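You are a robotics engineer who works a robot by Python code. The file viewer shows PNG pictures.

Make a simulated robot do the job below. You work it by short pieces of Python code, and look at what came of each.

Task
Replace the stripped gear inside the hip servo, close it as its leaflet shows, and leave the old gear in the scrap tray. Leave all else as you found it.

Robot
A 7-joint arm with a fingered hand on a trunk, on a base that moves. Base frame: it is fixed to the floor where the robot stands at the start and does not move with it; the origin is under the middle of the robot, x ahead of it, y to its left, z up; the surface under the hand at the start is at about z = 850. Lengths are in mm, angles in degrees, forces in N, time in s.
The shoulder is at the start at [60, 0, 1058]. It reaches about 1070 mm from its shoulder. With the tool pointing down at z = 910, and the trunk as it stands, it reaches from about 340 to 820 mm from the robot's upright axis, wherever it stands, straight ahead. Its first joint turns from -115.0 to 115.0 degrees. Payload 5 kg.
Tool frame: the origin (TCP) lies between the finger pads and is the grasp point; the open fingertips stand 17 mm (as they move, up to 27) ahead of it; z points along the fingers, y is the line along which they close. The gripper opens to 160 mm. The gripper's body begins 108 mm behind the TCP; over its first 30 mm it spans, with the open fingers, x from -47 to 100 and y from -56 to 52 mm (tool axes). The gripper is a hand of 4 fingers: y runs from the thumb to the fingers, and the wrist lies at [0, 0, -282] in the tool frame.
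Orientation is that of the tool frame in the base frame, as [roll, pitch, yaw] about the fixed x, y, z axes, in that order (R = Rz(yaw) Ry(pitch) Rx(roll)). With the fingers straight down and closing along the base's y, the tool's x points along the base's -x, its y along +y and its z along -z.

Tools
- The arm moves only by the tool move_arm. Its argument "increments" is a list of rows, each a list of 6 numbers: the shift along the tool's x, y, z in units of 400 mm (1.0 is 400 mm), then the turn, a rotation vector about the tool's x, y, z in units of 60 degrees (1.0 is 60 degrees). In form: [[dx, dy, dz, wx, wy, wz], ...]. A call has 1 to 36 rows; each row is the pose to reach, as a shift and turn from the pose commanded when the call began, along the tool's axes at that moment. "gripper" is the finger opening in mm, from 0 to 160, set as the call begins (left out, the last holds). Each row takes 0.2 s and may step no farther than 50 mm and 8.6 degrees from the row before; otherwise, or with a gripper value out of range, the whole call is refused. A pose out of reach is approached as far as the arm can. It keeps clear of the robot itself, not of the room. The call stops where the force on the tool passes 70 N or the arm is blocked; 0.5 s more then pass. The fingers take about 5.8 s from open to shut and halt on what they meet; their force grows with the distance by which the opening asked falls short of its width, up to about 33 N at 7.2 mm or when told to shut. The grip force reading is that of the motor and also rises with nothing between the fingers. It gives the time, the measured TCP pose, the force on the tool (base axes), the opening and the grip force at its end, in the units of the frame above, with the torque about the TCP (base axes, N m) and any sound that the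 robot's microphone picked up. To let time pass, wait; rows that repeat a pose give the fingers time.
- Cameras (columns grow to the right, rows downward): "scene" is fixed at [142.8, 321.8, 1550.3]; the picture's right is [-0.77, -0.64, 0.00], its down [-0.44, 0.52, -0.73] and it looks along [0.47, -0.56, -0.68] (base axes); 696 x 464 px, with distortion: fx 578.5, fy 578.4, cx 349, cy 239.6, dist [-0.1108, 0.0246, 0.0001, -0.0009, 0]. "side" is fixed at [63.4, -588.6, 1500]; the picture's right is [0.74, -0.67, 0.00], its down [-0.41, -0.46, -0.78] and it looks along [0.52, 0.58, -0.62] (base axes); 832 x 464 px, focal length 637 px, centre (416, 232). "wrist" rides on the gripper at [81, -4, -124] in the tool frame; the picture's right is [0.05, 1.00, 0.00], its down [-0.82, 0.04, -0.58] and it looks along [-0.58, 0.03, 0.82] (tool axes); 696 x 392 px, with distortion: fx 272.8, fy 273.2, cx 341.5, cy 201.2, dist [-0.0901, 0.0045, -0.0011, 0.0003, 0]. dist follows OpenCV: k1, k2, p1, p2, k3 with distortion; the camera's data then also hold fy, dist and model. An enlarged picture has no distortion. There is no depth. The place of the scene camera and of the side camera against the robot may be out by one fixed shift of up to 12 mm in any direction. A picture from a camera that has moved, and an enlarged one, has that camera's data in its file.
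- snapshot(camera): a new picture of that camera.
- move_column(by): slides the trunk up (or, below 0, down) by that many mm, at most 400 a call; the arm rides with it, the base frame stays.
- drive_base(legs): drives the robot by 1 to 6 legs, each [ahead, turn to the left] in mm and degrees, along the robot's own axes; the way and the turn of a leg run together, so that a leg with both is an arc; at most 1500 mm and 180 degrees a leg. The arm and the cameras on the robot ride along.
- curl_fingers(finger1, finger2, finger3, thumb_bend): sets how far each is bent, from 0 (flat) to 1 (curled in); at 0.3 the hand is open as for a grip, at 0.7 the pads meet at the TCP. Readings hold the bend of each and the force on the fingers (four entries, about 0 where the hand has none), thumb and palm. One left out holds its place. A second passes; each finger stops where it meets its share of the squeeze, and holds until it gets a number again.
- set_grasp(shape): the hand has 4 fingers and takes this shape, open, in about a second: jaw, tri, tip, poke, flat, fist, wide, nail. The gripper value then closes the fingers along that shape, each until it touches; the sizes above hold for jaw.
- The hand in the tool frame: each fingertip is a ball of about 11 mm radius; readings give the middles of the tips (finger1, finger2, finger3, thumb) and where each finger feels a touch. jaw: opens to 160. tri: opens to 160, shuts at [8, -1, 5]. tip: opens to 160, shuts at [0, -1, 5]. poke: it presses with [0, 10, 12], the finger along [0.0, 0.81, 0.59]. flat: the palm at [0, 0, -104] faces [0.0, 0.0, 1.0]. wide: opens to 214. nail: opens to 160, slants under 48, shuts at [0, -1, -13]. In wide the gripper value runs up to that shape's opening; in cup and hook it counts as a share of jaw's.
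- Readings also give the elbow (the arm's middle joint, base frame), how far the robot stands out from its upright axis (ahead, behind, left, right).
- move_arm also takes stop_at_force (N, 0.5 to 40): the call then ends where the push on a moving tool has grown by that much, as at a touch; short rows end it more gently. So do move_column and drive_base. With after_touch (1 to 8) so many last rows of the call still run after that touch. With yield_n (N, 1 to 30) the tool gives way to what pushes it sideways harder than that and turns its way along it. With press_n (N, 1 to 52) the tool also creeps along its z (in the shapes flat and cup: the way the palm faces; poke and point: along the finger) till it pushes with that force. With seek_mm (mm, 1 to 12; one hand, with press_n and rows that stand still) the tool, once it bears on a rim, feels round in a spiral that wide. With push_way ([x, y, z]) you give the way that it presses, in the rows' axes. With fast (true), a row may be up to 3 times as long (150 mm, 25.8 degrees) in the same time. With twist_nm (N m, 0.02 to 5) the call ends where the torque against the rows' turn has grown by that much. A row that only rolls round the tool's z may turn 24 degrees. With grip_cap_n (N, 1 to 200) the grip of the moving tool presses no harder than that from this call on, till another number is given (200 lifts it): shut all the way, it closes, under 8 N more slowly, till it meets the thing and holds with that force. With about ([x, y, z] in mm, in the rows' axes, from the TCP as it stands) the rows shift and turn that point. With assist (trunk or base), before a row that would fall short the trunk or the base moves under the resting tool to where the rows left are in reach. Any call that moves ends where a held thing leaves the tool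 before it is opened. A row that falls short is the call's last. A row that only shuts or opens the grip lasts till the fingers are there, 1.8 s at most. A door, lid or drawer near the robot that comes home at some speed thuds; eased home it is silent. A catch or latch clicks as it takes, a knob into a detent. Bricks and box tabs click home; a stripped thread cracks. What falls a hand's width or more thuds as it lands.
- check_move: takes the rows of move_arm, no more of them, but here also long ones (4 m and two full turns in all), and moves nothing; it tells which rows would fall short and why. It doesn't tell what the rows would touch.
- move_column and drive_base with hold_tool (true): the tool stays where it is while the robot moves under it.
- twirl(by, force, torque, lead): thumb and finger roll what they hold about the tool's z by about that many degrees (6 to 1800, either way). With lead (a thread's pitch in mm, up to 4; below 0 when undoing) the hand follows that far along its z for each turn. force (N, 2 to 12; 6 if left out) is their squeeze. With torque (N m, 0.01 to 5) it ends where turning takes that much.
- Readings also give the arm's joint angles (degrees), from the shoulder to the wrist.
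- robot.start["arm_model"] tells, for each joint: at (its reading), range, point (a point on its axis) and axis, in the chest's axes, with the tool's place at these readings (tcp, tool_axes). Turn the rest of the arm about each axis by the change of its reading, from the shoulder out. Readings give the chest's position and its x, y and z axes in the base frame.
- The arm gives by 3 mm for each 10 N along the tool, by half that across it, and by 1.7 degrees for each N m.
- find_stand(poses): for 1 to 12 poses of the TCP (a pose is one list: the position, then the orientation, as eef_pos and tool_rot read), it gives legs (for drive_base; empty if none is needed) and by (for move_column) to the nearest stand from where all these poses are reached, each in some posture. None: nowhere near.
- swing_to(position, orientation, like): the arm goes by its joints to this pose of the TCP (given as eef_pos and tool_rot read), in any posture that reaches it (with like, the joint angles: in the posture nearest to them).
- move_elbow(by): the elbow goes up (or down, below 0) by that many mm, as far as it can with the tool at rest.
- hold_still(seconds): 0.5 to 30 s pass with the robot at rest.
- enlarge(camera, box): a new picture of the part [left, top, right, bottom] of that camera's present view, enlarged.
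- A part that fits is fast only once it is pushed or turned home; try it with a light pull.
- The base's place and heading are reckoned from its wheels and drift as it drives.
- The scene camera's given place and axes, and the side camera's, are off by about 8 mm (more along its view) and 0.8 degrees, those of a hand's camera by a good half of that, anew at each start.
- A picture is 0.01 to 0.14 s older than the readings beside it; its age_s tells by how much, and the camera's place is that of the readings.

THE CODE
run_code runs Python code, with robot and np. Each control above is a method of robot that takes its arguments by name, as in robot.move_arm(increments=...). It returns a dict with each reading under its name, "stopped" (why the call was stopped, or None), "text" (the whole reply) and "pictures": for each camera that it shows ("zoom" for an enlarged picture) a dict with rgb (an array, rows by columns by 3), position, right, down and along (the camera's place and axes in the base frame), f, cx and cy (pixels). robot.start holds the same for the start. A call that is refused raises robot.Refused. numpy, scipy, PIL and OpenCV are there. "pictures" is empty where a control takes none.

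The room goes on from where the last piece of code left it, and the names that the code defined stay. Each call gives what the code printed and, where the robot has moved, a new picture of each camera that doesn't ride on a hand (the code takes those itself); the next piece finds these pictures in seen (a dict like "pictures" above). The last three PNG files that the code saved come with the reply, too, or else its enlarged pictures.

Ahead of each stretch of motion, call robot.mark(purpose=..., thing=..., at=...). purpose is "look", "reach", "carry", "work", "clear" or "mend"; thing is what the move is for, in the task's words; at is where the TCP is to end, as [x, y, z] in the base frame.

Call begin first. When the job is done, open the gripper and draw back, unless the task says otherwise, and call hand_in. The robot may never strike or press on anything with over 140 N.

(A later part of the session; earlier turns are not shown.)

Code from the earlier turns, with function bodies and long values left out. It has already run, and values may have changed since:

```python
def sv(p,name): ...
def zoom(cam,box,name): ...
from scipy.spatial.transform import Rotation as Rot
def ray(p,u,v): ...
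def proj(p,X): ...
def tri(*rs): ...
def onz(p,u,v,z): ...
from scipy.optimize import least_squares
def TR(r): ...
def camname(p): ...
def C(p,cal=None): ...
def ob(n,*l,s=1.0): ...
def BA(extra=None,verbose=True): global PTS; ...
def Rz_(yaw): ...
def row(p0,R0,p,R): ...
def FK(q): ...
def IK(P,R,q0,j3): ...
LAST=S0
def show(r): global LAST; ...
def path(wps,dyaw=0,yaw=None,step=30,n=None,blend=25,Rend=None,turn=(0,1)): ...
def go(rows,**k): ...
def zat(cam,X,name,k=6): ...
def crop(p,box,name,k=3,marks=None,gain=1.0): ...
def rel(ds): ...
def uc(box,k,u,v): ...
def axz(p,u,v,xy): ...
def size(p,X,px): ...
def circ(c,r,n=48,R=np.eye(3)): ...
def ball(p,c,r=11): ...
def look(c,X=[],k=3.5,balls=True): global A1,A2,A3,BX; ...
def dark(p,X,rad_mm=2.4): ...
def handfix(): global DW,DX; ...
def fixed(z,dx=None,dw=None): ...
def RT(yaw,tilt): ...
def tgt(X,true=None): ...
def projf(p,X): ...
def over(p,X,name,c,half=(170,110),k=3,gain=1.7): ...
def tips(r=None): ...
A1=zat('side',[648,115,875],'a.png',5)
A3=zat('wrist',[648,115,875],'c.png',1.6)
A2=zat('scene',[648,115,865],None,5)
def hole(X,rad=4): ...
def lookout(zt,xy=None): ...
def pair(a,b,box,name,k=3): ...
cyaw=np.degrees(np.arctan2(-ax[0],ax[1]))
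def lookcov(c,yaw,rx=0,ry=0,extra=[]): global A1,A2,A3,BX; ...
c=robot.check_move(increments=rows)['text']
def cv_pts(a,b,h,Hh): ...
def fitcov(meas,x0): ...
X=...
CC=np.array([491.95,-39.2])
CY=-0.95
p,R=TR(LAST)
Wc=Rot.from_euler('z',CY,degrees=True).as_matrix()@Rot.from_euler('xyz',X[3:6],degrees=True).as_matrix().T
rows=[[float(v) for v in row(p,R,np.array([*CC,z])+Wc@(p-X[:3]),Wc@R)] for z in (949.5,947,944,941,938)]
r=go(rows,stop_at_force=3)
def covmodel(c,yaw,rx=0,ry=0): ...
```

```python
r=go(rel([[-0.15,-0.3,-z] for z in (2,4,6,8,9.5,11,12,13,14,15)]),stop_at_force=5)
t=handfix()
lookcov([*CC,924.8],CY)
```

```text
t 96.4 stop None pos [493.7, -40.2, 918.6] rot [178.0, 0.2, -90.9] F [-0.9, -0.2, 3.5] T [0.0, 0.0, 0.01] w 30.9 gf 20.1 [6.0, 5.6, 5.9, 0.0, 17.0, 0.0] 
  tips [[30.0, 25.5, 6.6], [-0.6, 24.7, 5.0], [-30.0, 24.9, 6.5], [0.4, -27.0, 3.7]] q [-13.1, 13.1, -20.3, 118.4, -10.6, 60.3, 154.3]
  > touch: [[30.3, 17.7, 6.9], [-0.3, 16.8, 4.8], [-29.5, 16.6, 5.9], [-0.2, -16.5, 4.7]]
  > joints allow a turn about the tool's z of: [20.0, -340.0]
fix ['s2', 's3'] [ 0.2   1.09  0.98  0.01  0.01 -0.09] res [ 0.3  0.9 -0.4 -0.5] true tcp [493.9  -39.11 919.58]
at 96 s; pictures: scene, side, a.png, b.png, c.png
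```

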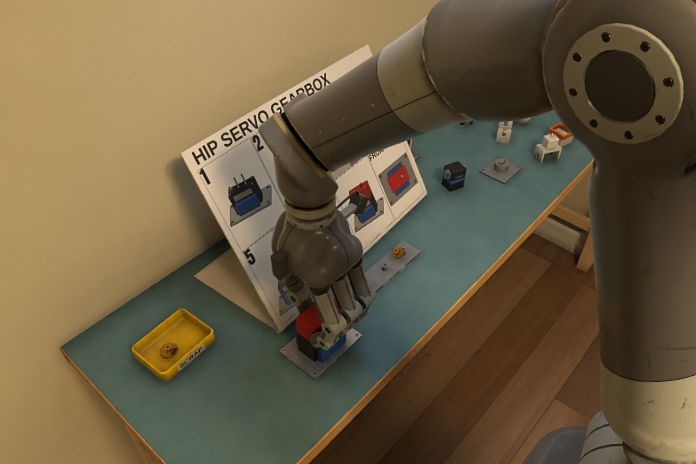

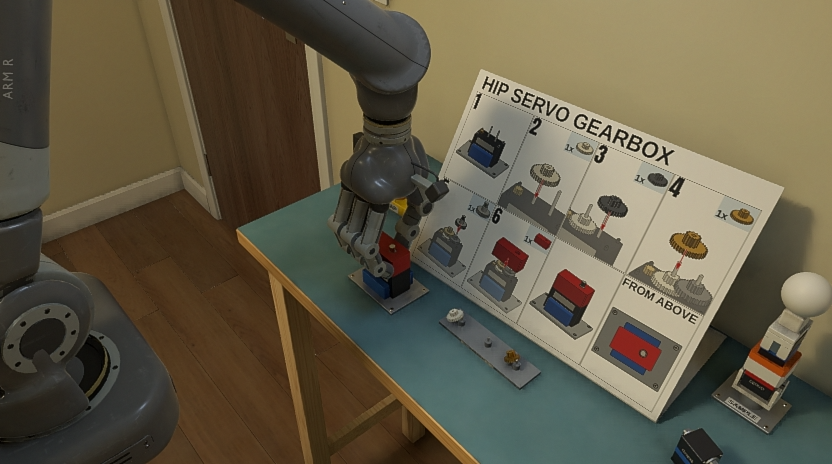

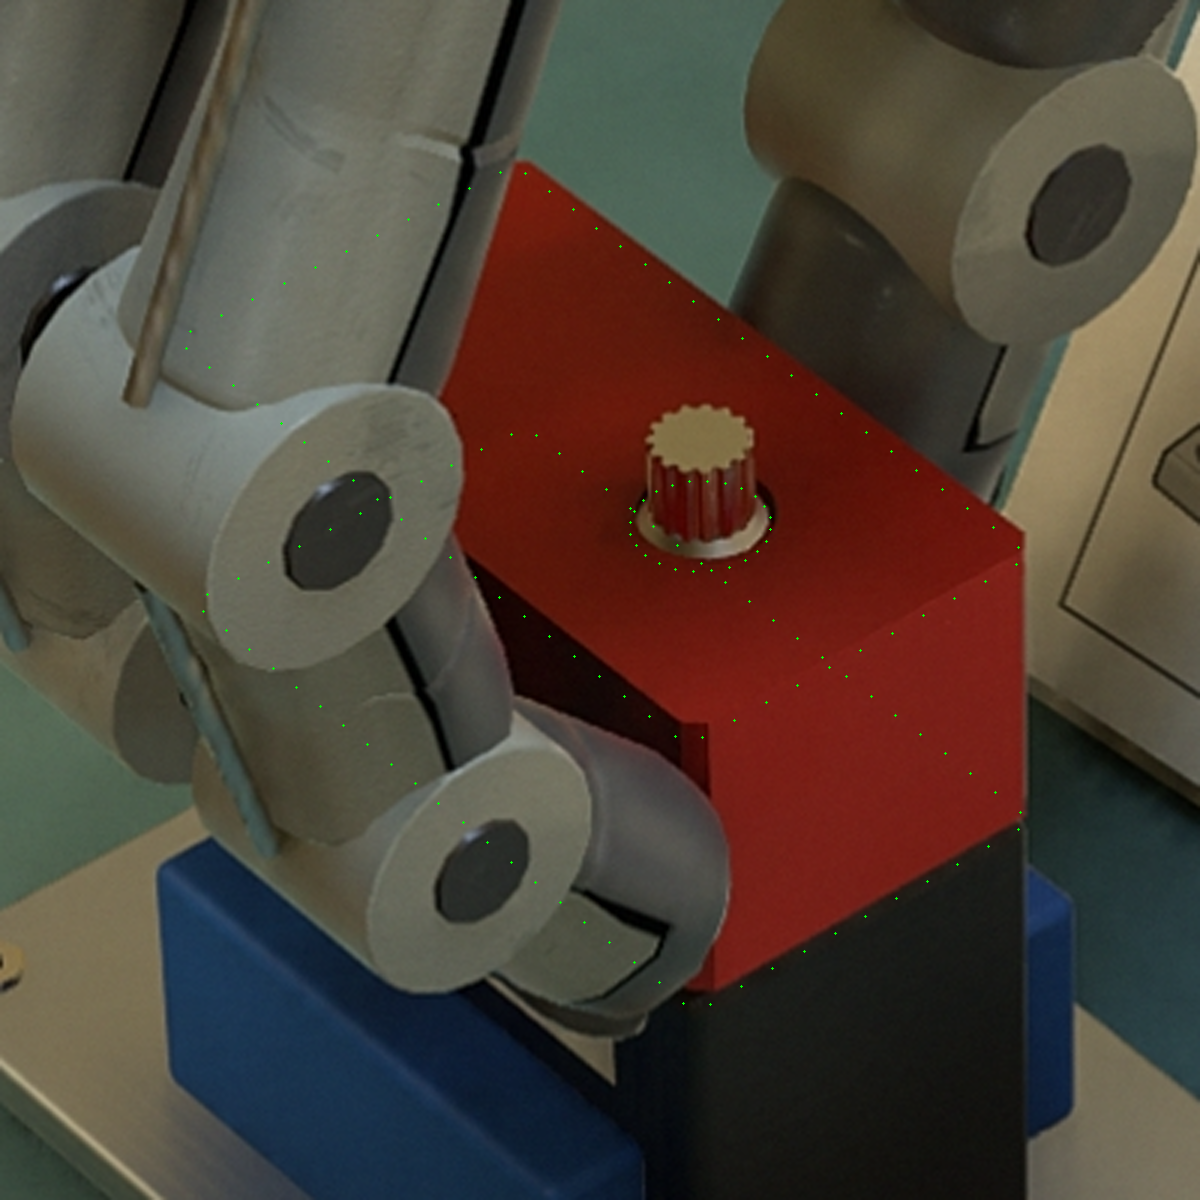

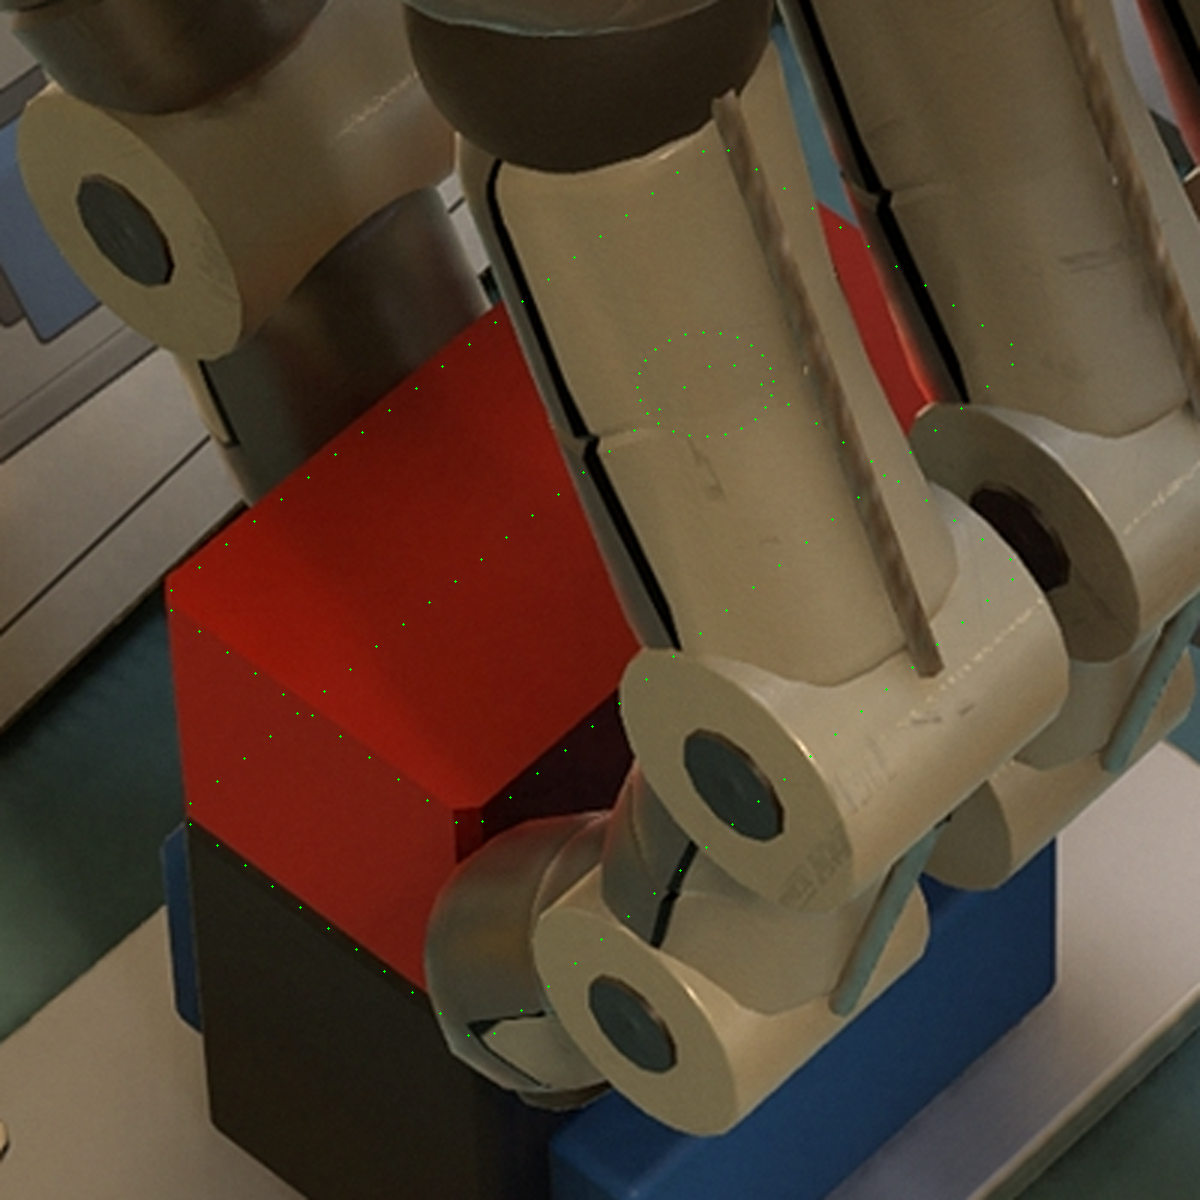

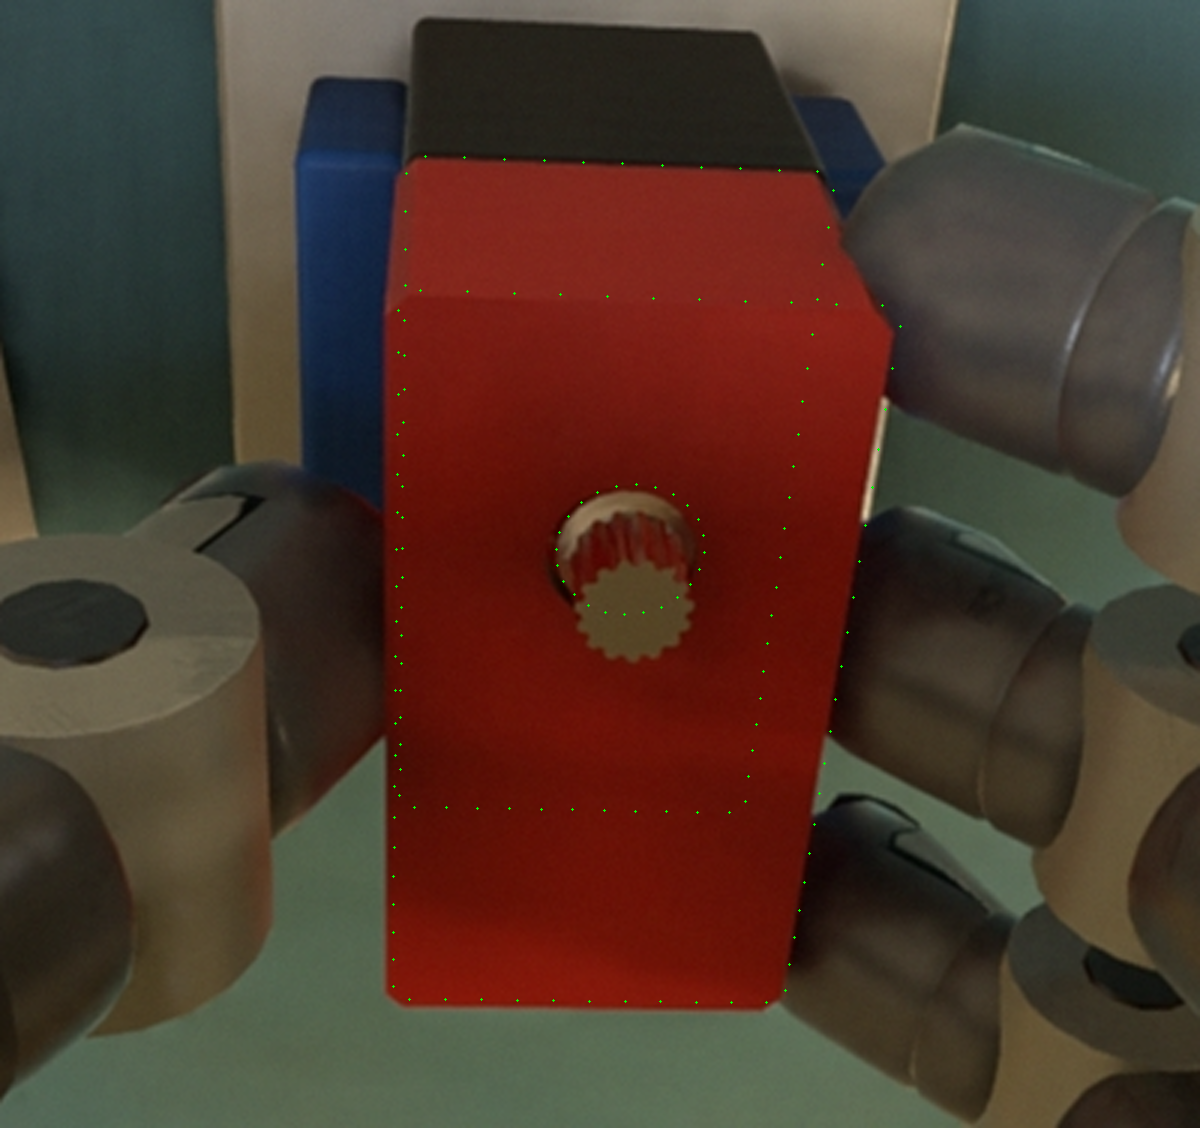

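```python
r=go(rel([[-0.4,0,-z] for z in (1,2,3,4,5,6,7)]),stop_at_force=15)
t=handfix()
lookcov([*CC,924.8],CY)
```

```text
t 98.5 stop stopped in row 7: the force on the tool changed by as much as was asked; the commanded pose now lies on the row's line, as far along as the tool got pos [492.4, -38.4, 916.9] rot [178.1, 0.2, -90.8] F [-1.8, 1.5, 1.8] T [-0.02, 0.0, 0.01] w 30.9 gf 20.1 [6.3, 6.3, 6.3, 0.0, 17.1, 0.1] 
  tips [[30.0, 25.5, 6.6], [-0.6, 24.7, 5.0], [-30.0, 24.9, 6.5], [0.4, -27.0, 3.7]] q [-13.1, 13.0, -20.3, 118.7, -10.3, 59.8, 154.3]
  > touch: [[30.0, 16.7, 6.2], [0.0, 17.0, 4.4], [-29.9, 16.6, 5.8], [0.0, -16.9, 4.0]]
  > joints allow a turn about the tool's z of: [20.0, -340.0]
  > heard: snap
  > stopped in row 7: the force on the tool changed by as much as was asked; the commanded pose now lies on the row's line, as far along as the tool got
fix ['s2', 's3'] [ 0.92 -0.11  1.52 -0.02 -0.   -0.06] res [ 0.5  0.7 -0.6 -0.5] true tcp [493.32 -38.51 918.42]
at 98 s; pictures: scene, side, a.png, b.png, c.png
```

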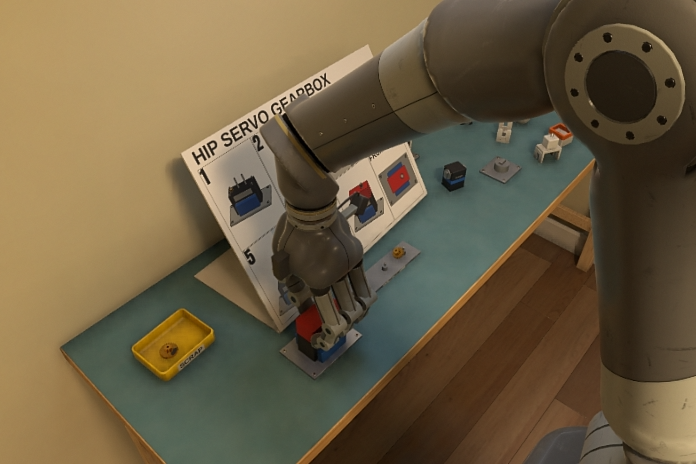

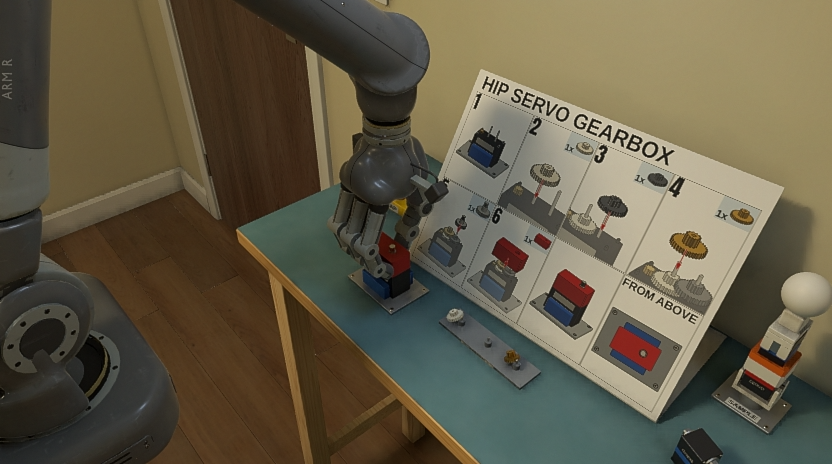

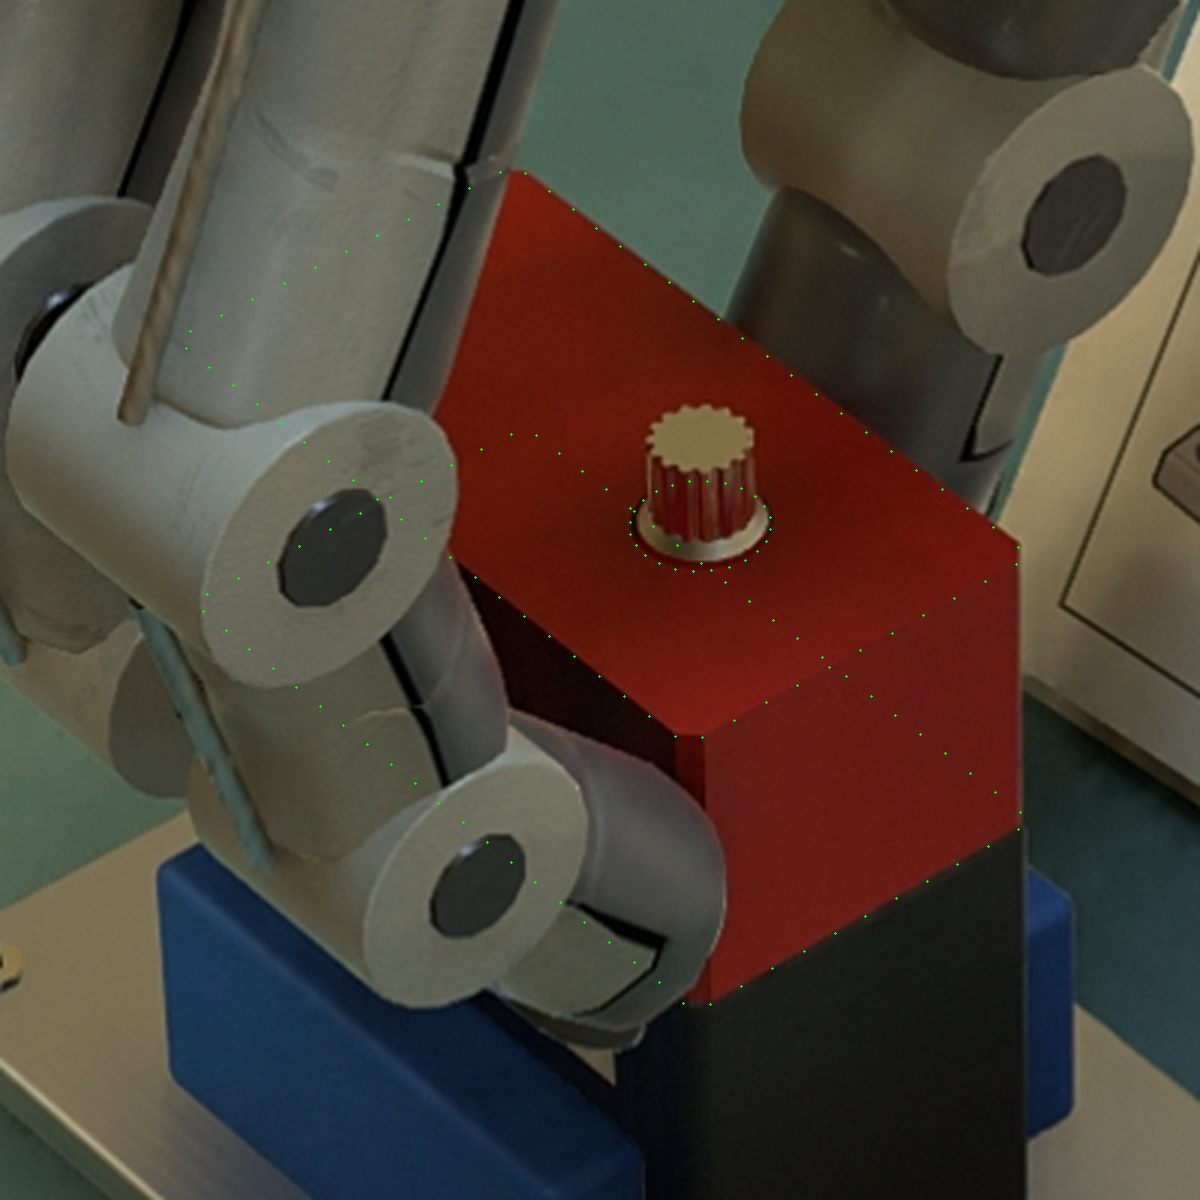

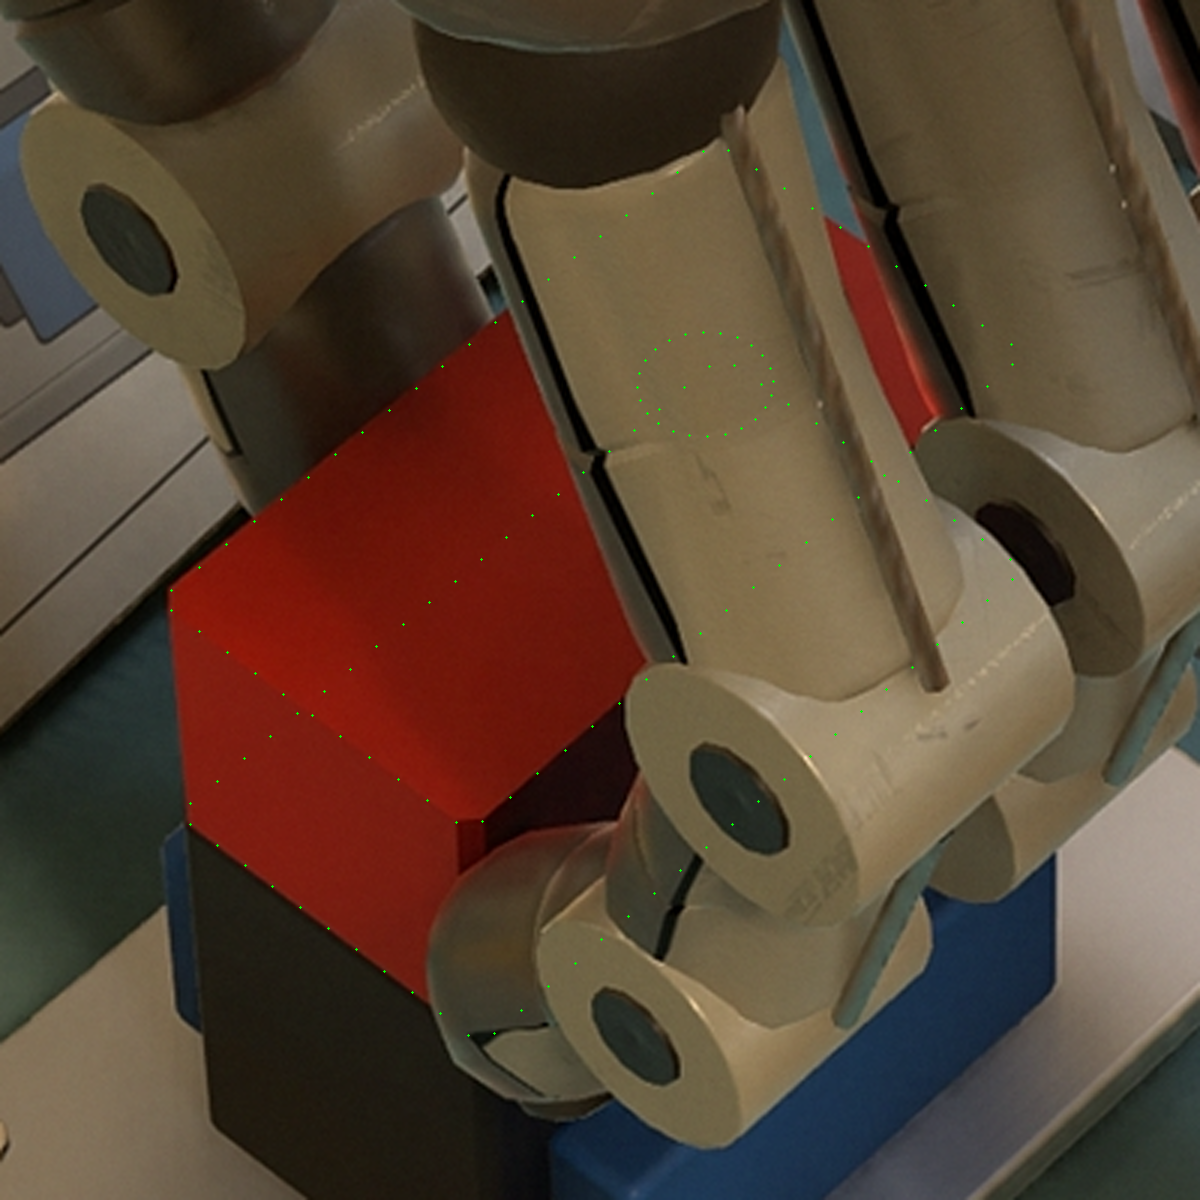

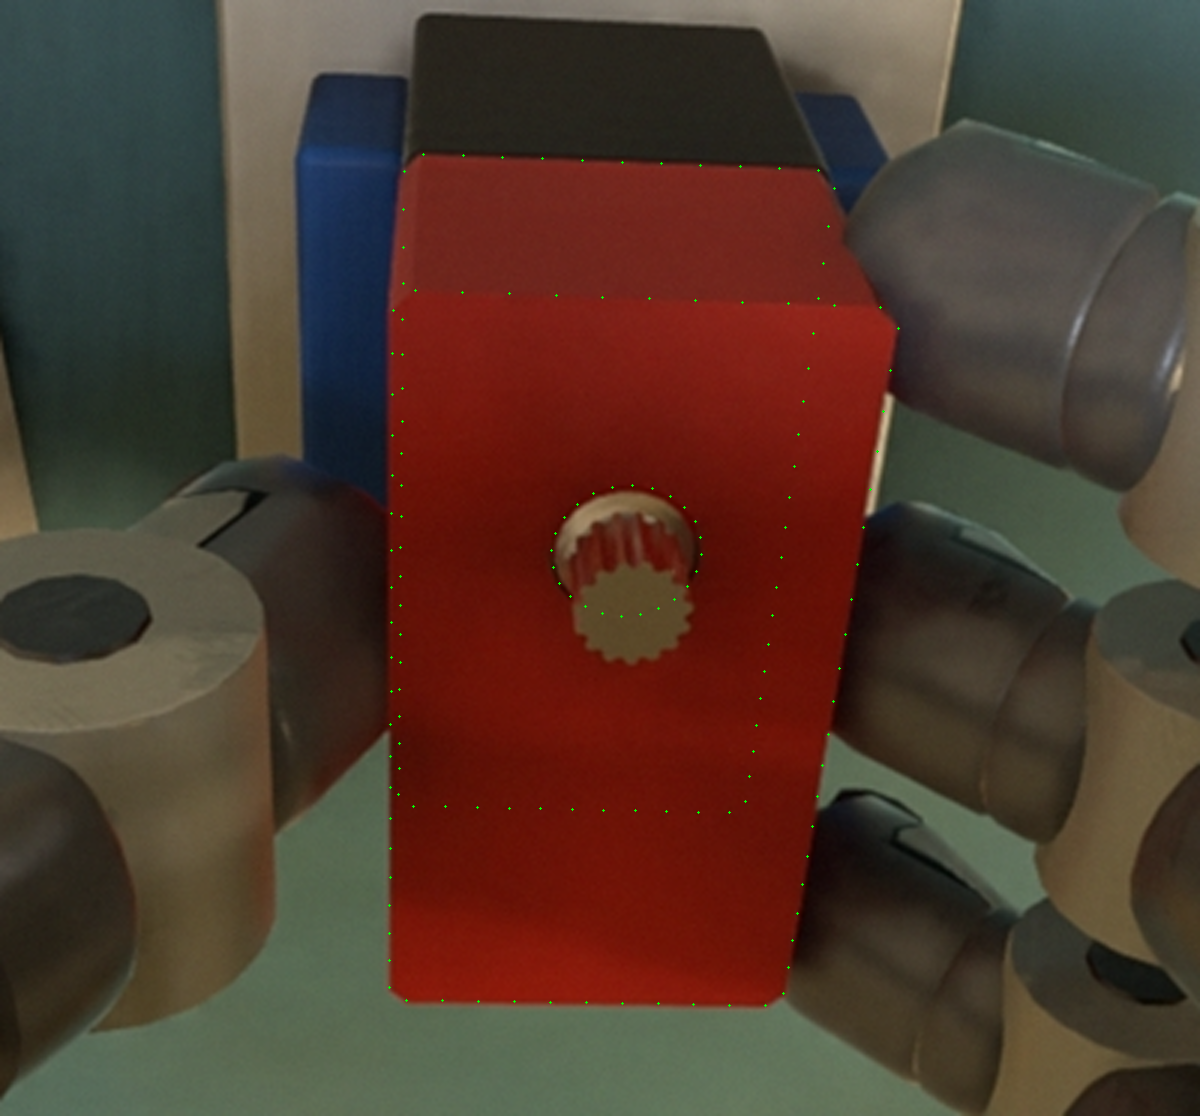

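```python
r=go(rel([[-0.2,0.2,0.7]]+[[-0.2,0.2,1.4]]*3))
PA=(A1,A2)
t=handfix()
lookcov([*CC,924.8],CY)
```

```text
t 99.4 stop None pos [492.2, -38.4, 917.1] rot [177.9, -0.2, -90.8] F [1.9, 0.9, -0.2] T [0.05, -0.04, -0.01] w 30.8 gf 20.1 [5.5, 5.3, 5.7, 0.0, 18.4, 0.0] 
  tips [[30.0, 25.5, 6.6], [-0.6, 24.7, 5.0], [-30.0, 24.9, 6.5], [0.4, -27.0, 3.7]] q [-13.3, 13.0, -20.4, 118.6, -10.7, 60.1, 154.7]
  > mean force: [1.55, 2.14, 0.09]
  > touch: [[29.7, 17.3, 5.8], [0.2, 16.8, 4.7], [-30.1, 17.3, 5.6], [-0.3, -17.1, 3.7]]
  > joints allow a turn about the tool's z of: [20.0, -340.0]
fix ['s2', 's3'] [ 0.92  0.35  0.44  0.   -0.   -0.06] res [ 0.2  0.6 -0.3 -0.4] true tcp [493.12 -38.05 917.54]
at 99 s; pictures: scene, side, a.png, b.png, c.png
```

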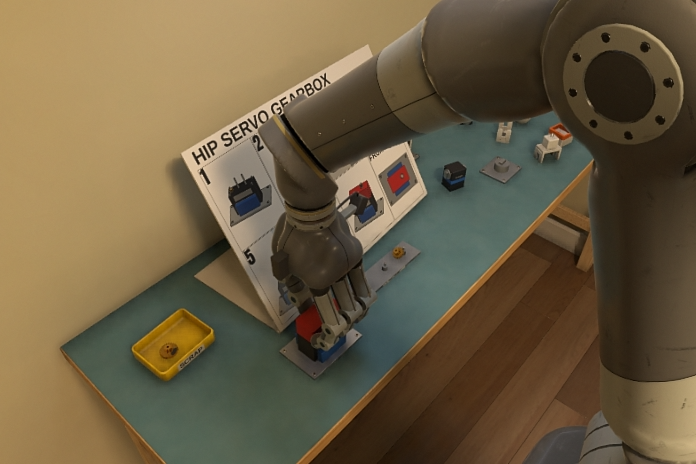

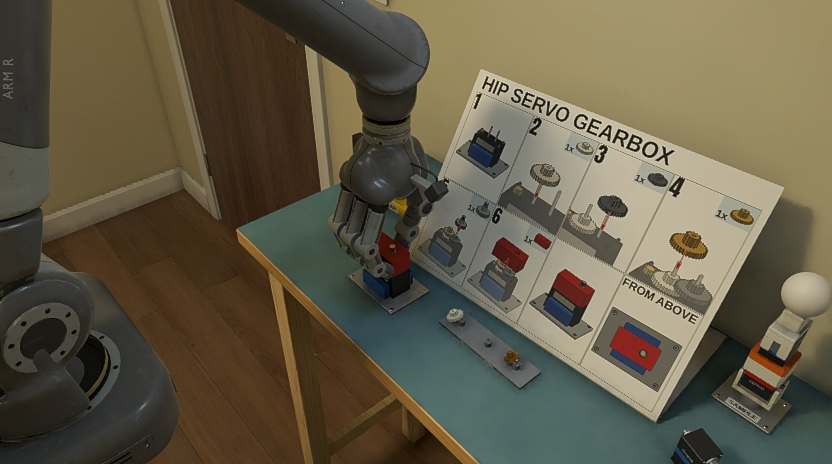

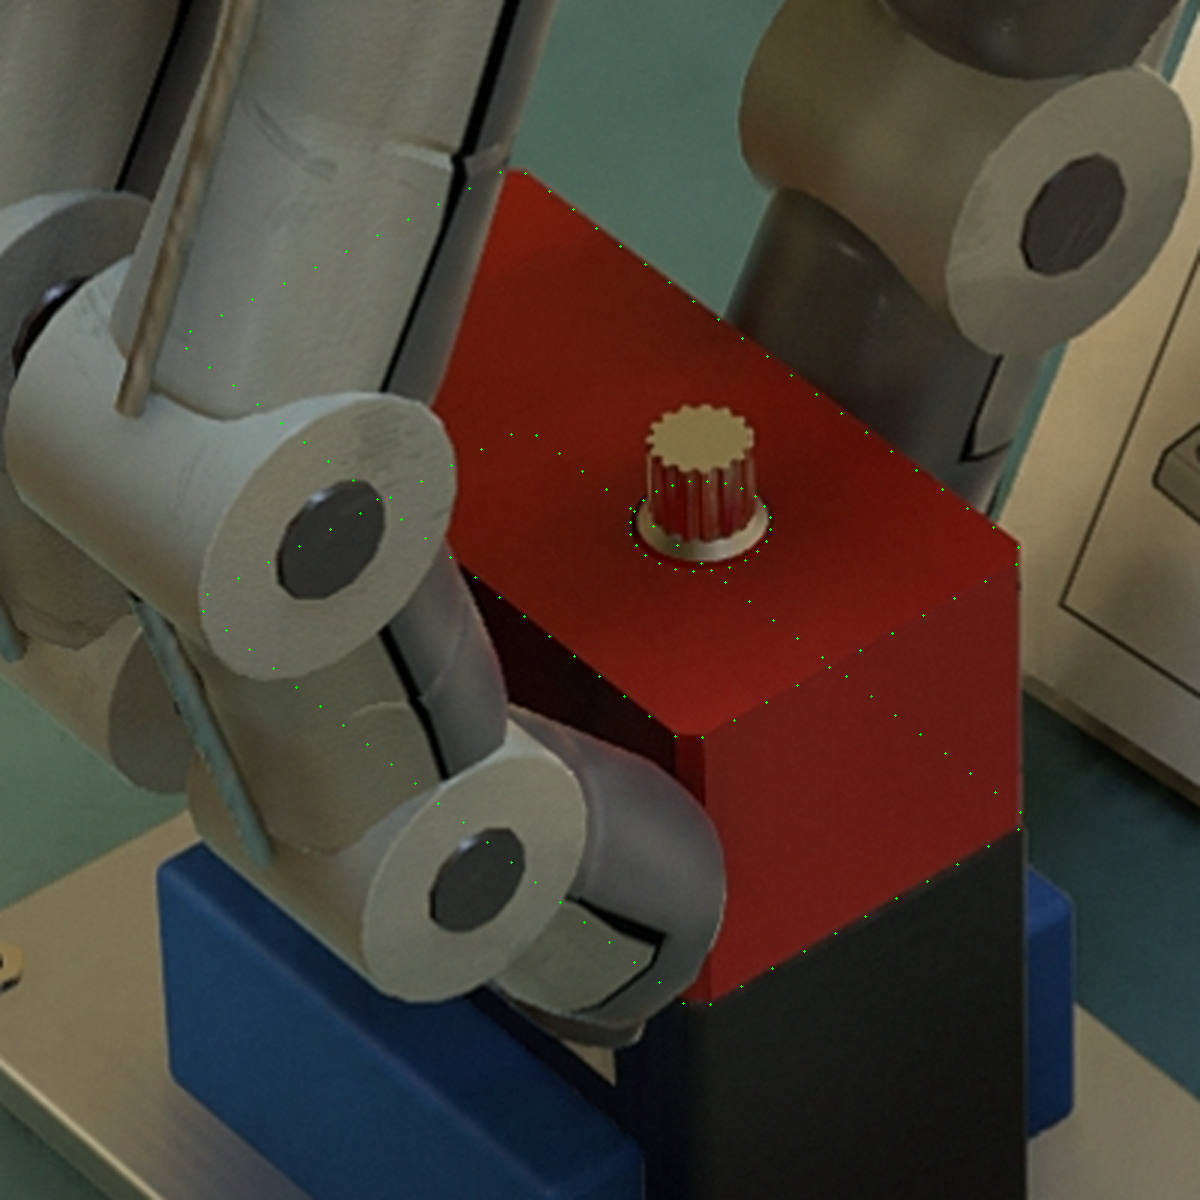

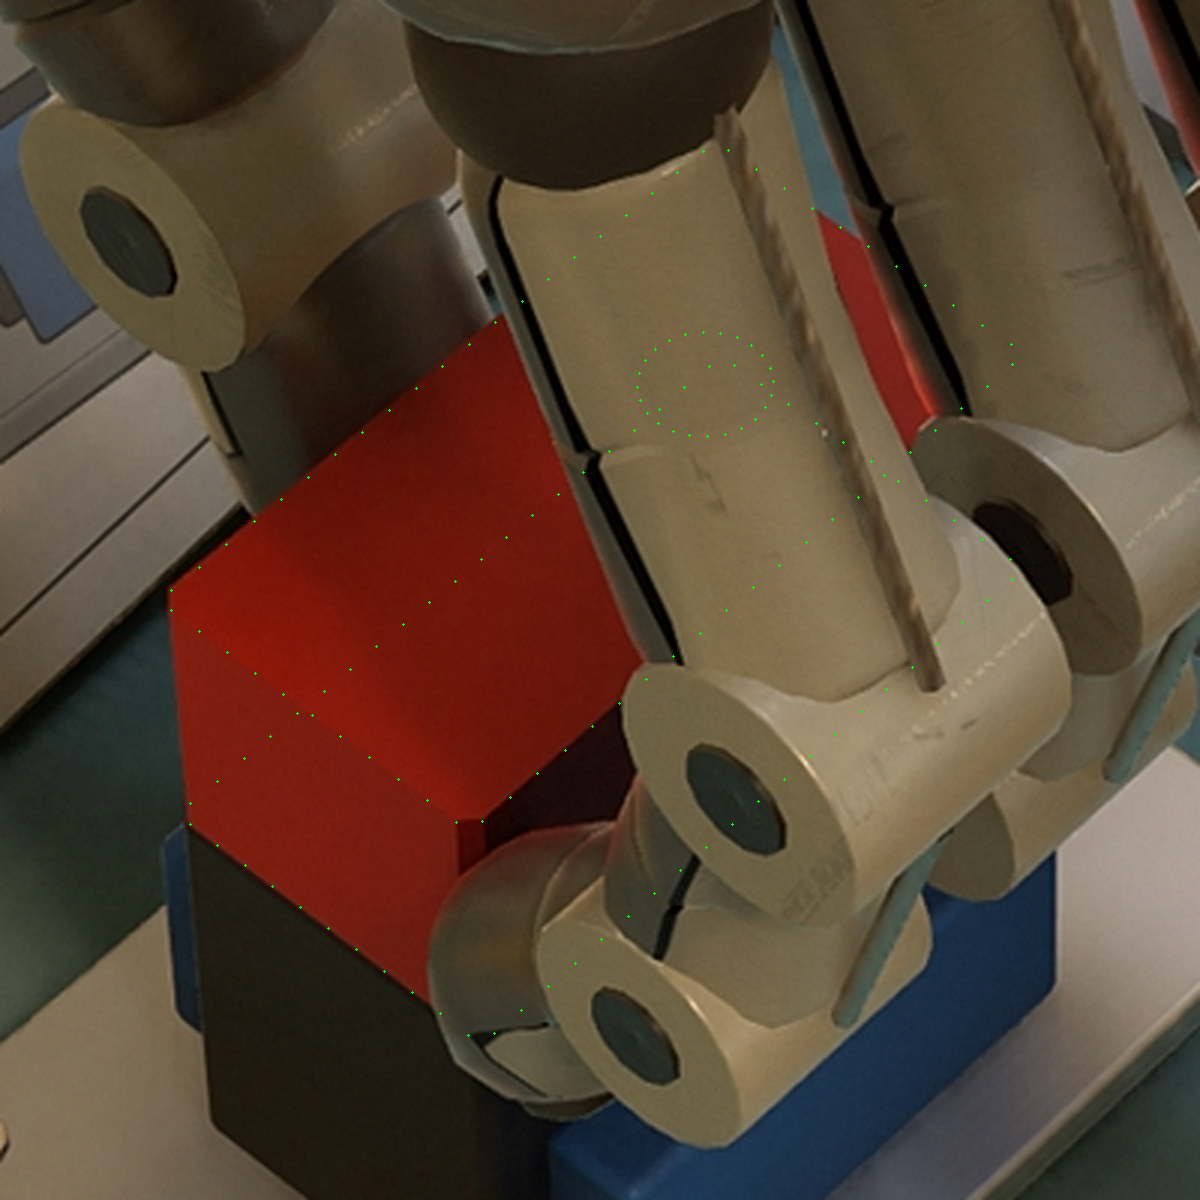

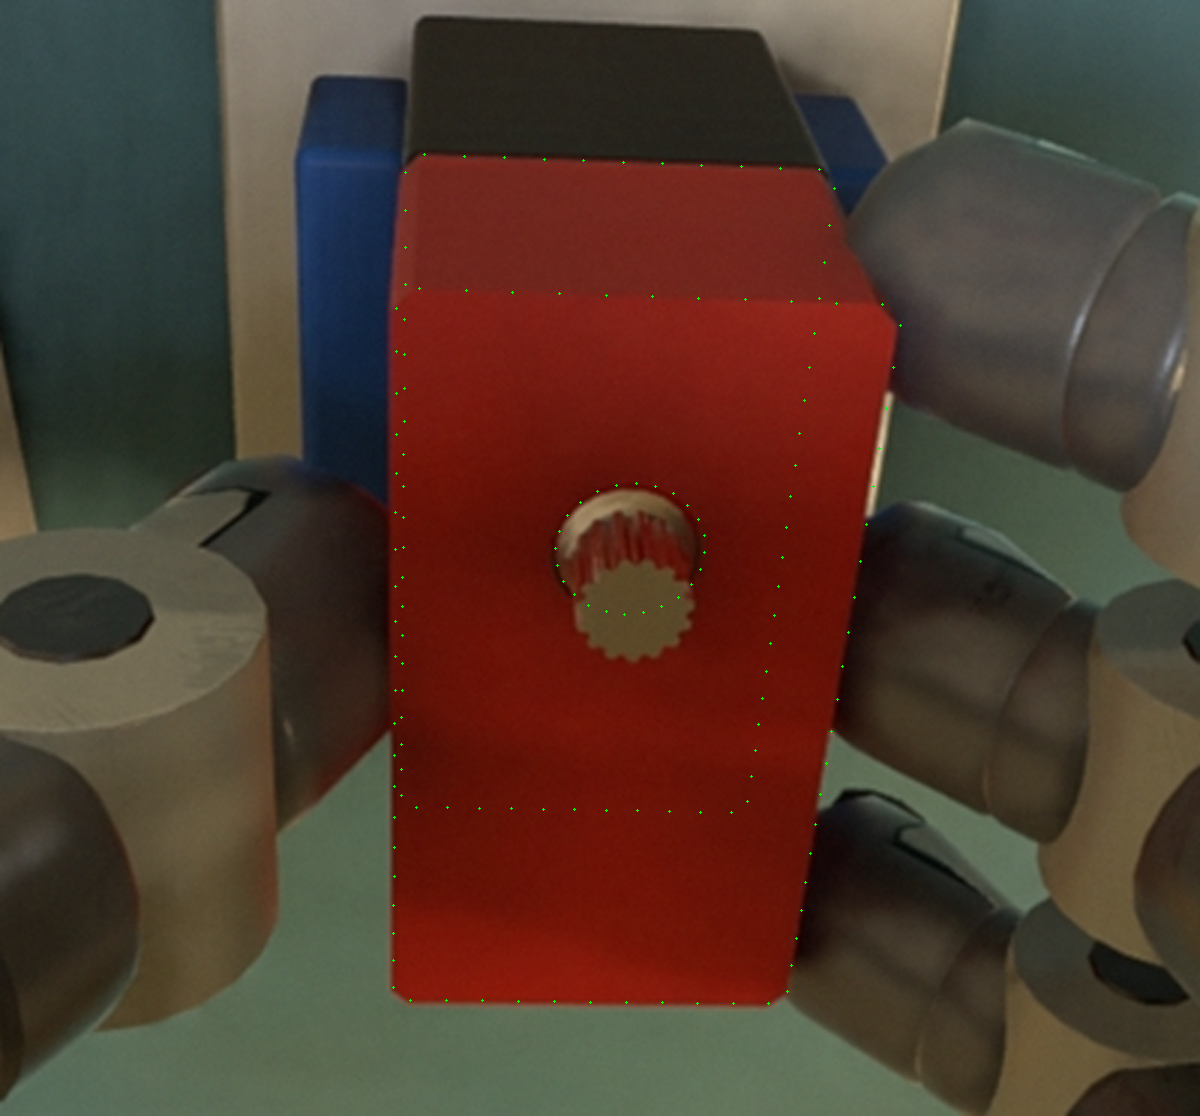

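```python
r=go(rel([[0.2,0.3,0.7]]+[[0.2,0.3,1.4]]*3))
t=handfix()
lookcov([*CC,924.8],CY)
```

```text
t 100.3 stop None pos [492.2, -38.3, 917.4] rot [177.7, 0.0, -91.0] F [1.6, 1.1, -4.8] T [-0.01, -0.07, -0.01] w 30.6 gf 19.9 [5.6, 5.2, 5.7, 0.0, 16.8, 0.0] 
  tips [[30.0, 25.5, 6.6], [-0.6, 24.7, 5.0], [-30.0, 24.9, 6.5], [0.4, -27.0, 3.7]] q [-13.4, 13.0, -20.4, 118.5, -10.8, 60.2, 154.7]
  > mean force: [0.33, 0.51, -5.19]
  > touch: [[29.8, 17.4, 5.4], [0.3, 17.0, 4.9], [-29.8, 16.7, 6.2], [-0.8, -17.2, 3.4]]
  > joints allow a turn about the tool's z of: [20.0, -340.0]
fix ['s2', 's3'] [ 0.92  0.33  0.45  0.   -0.01 -0.04] res [ 0.2  0.5 -0.3 -0.3] true tcp [493.12 -37.97 917.85]
at 100 s; pictures: scene, side, a.png, b.png, c.png
```

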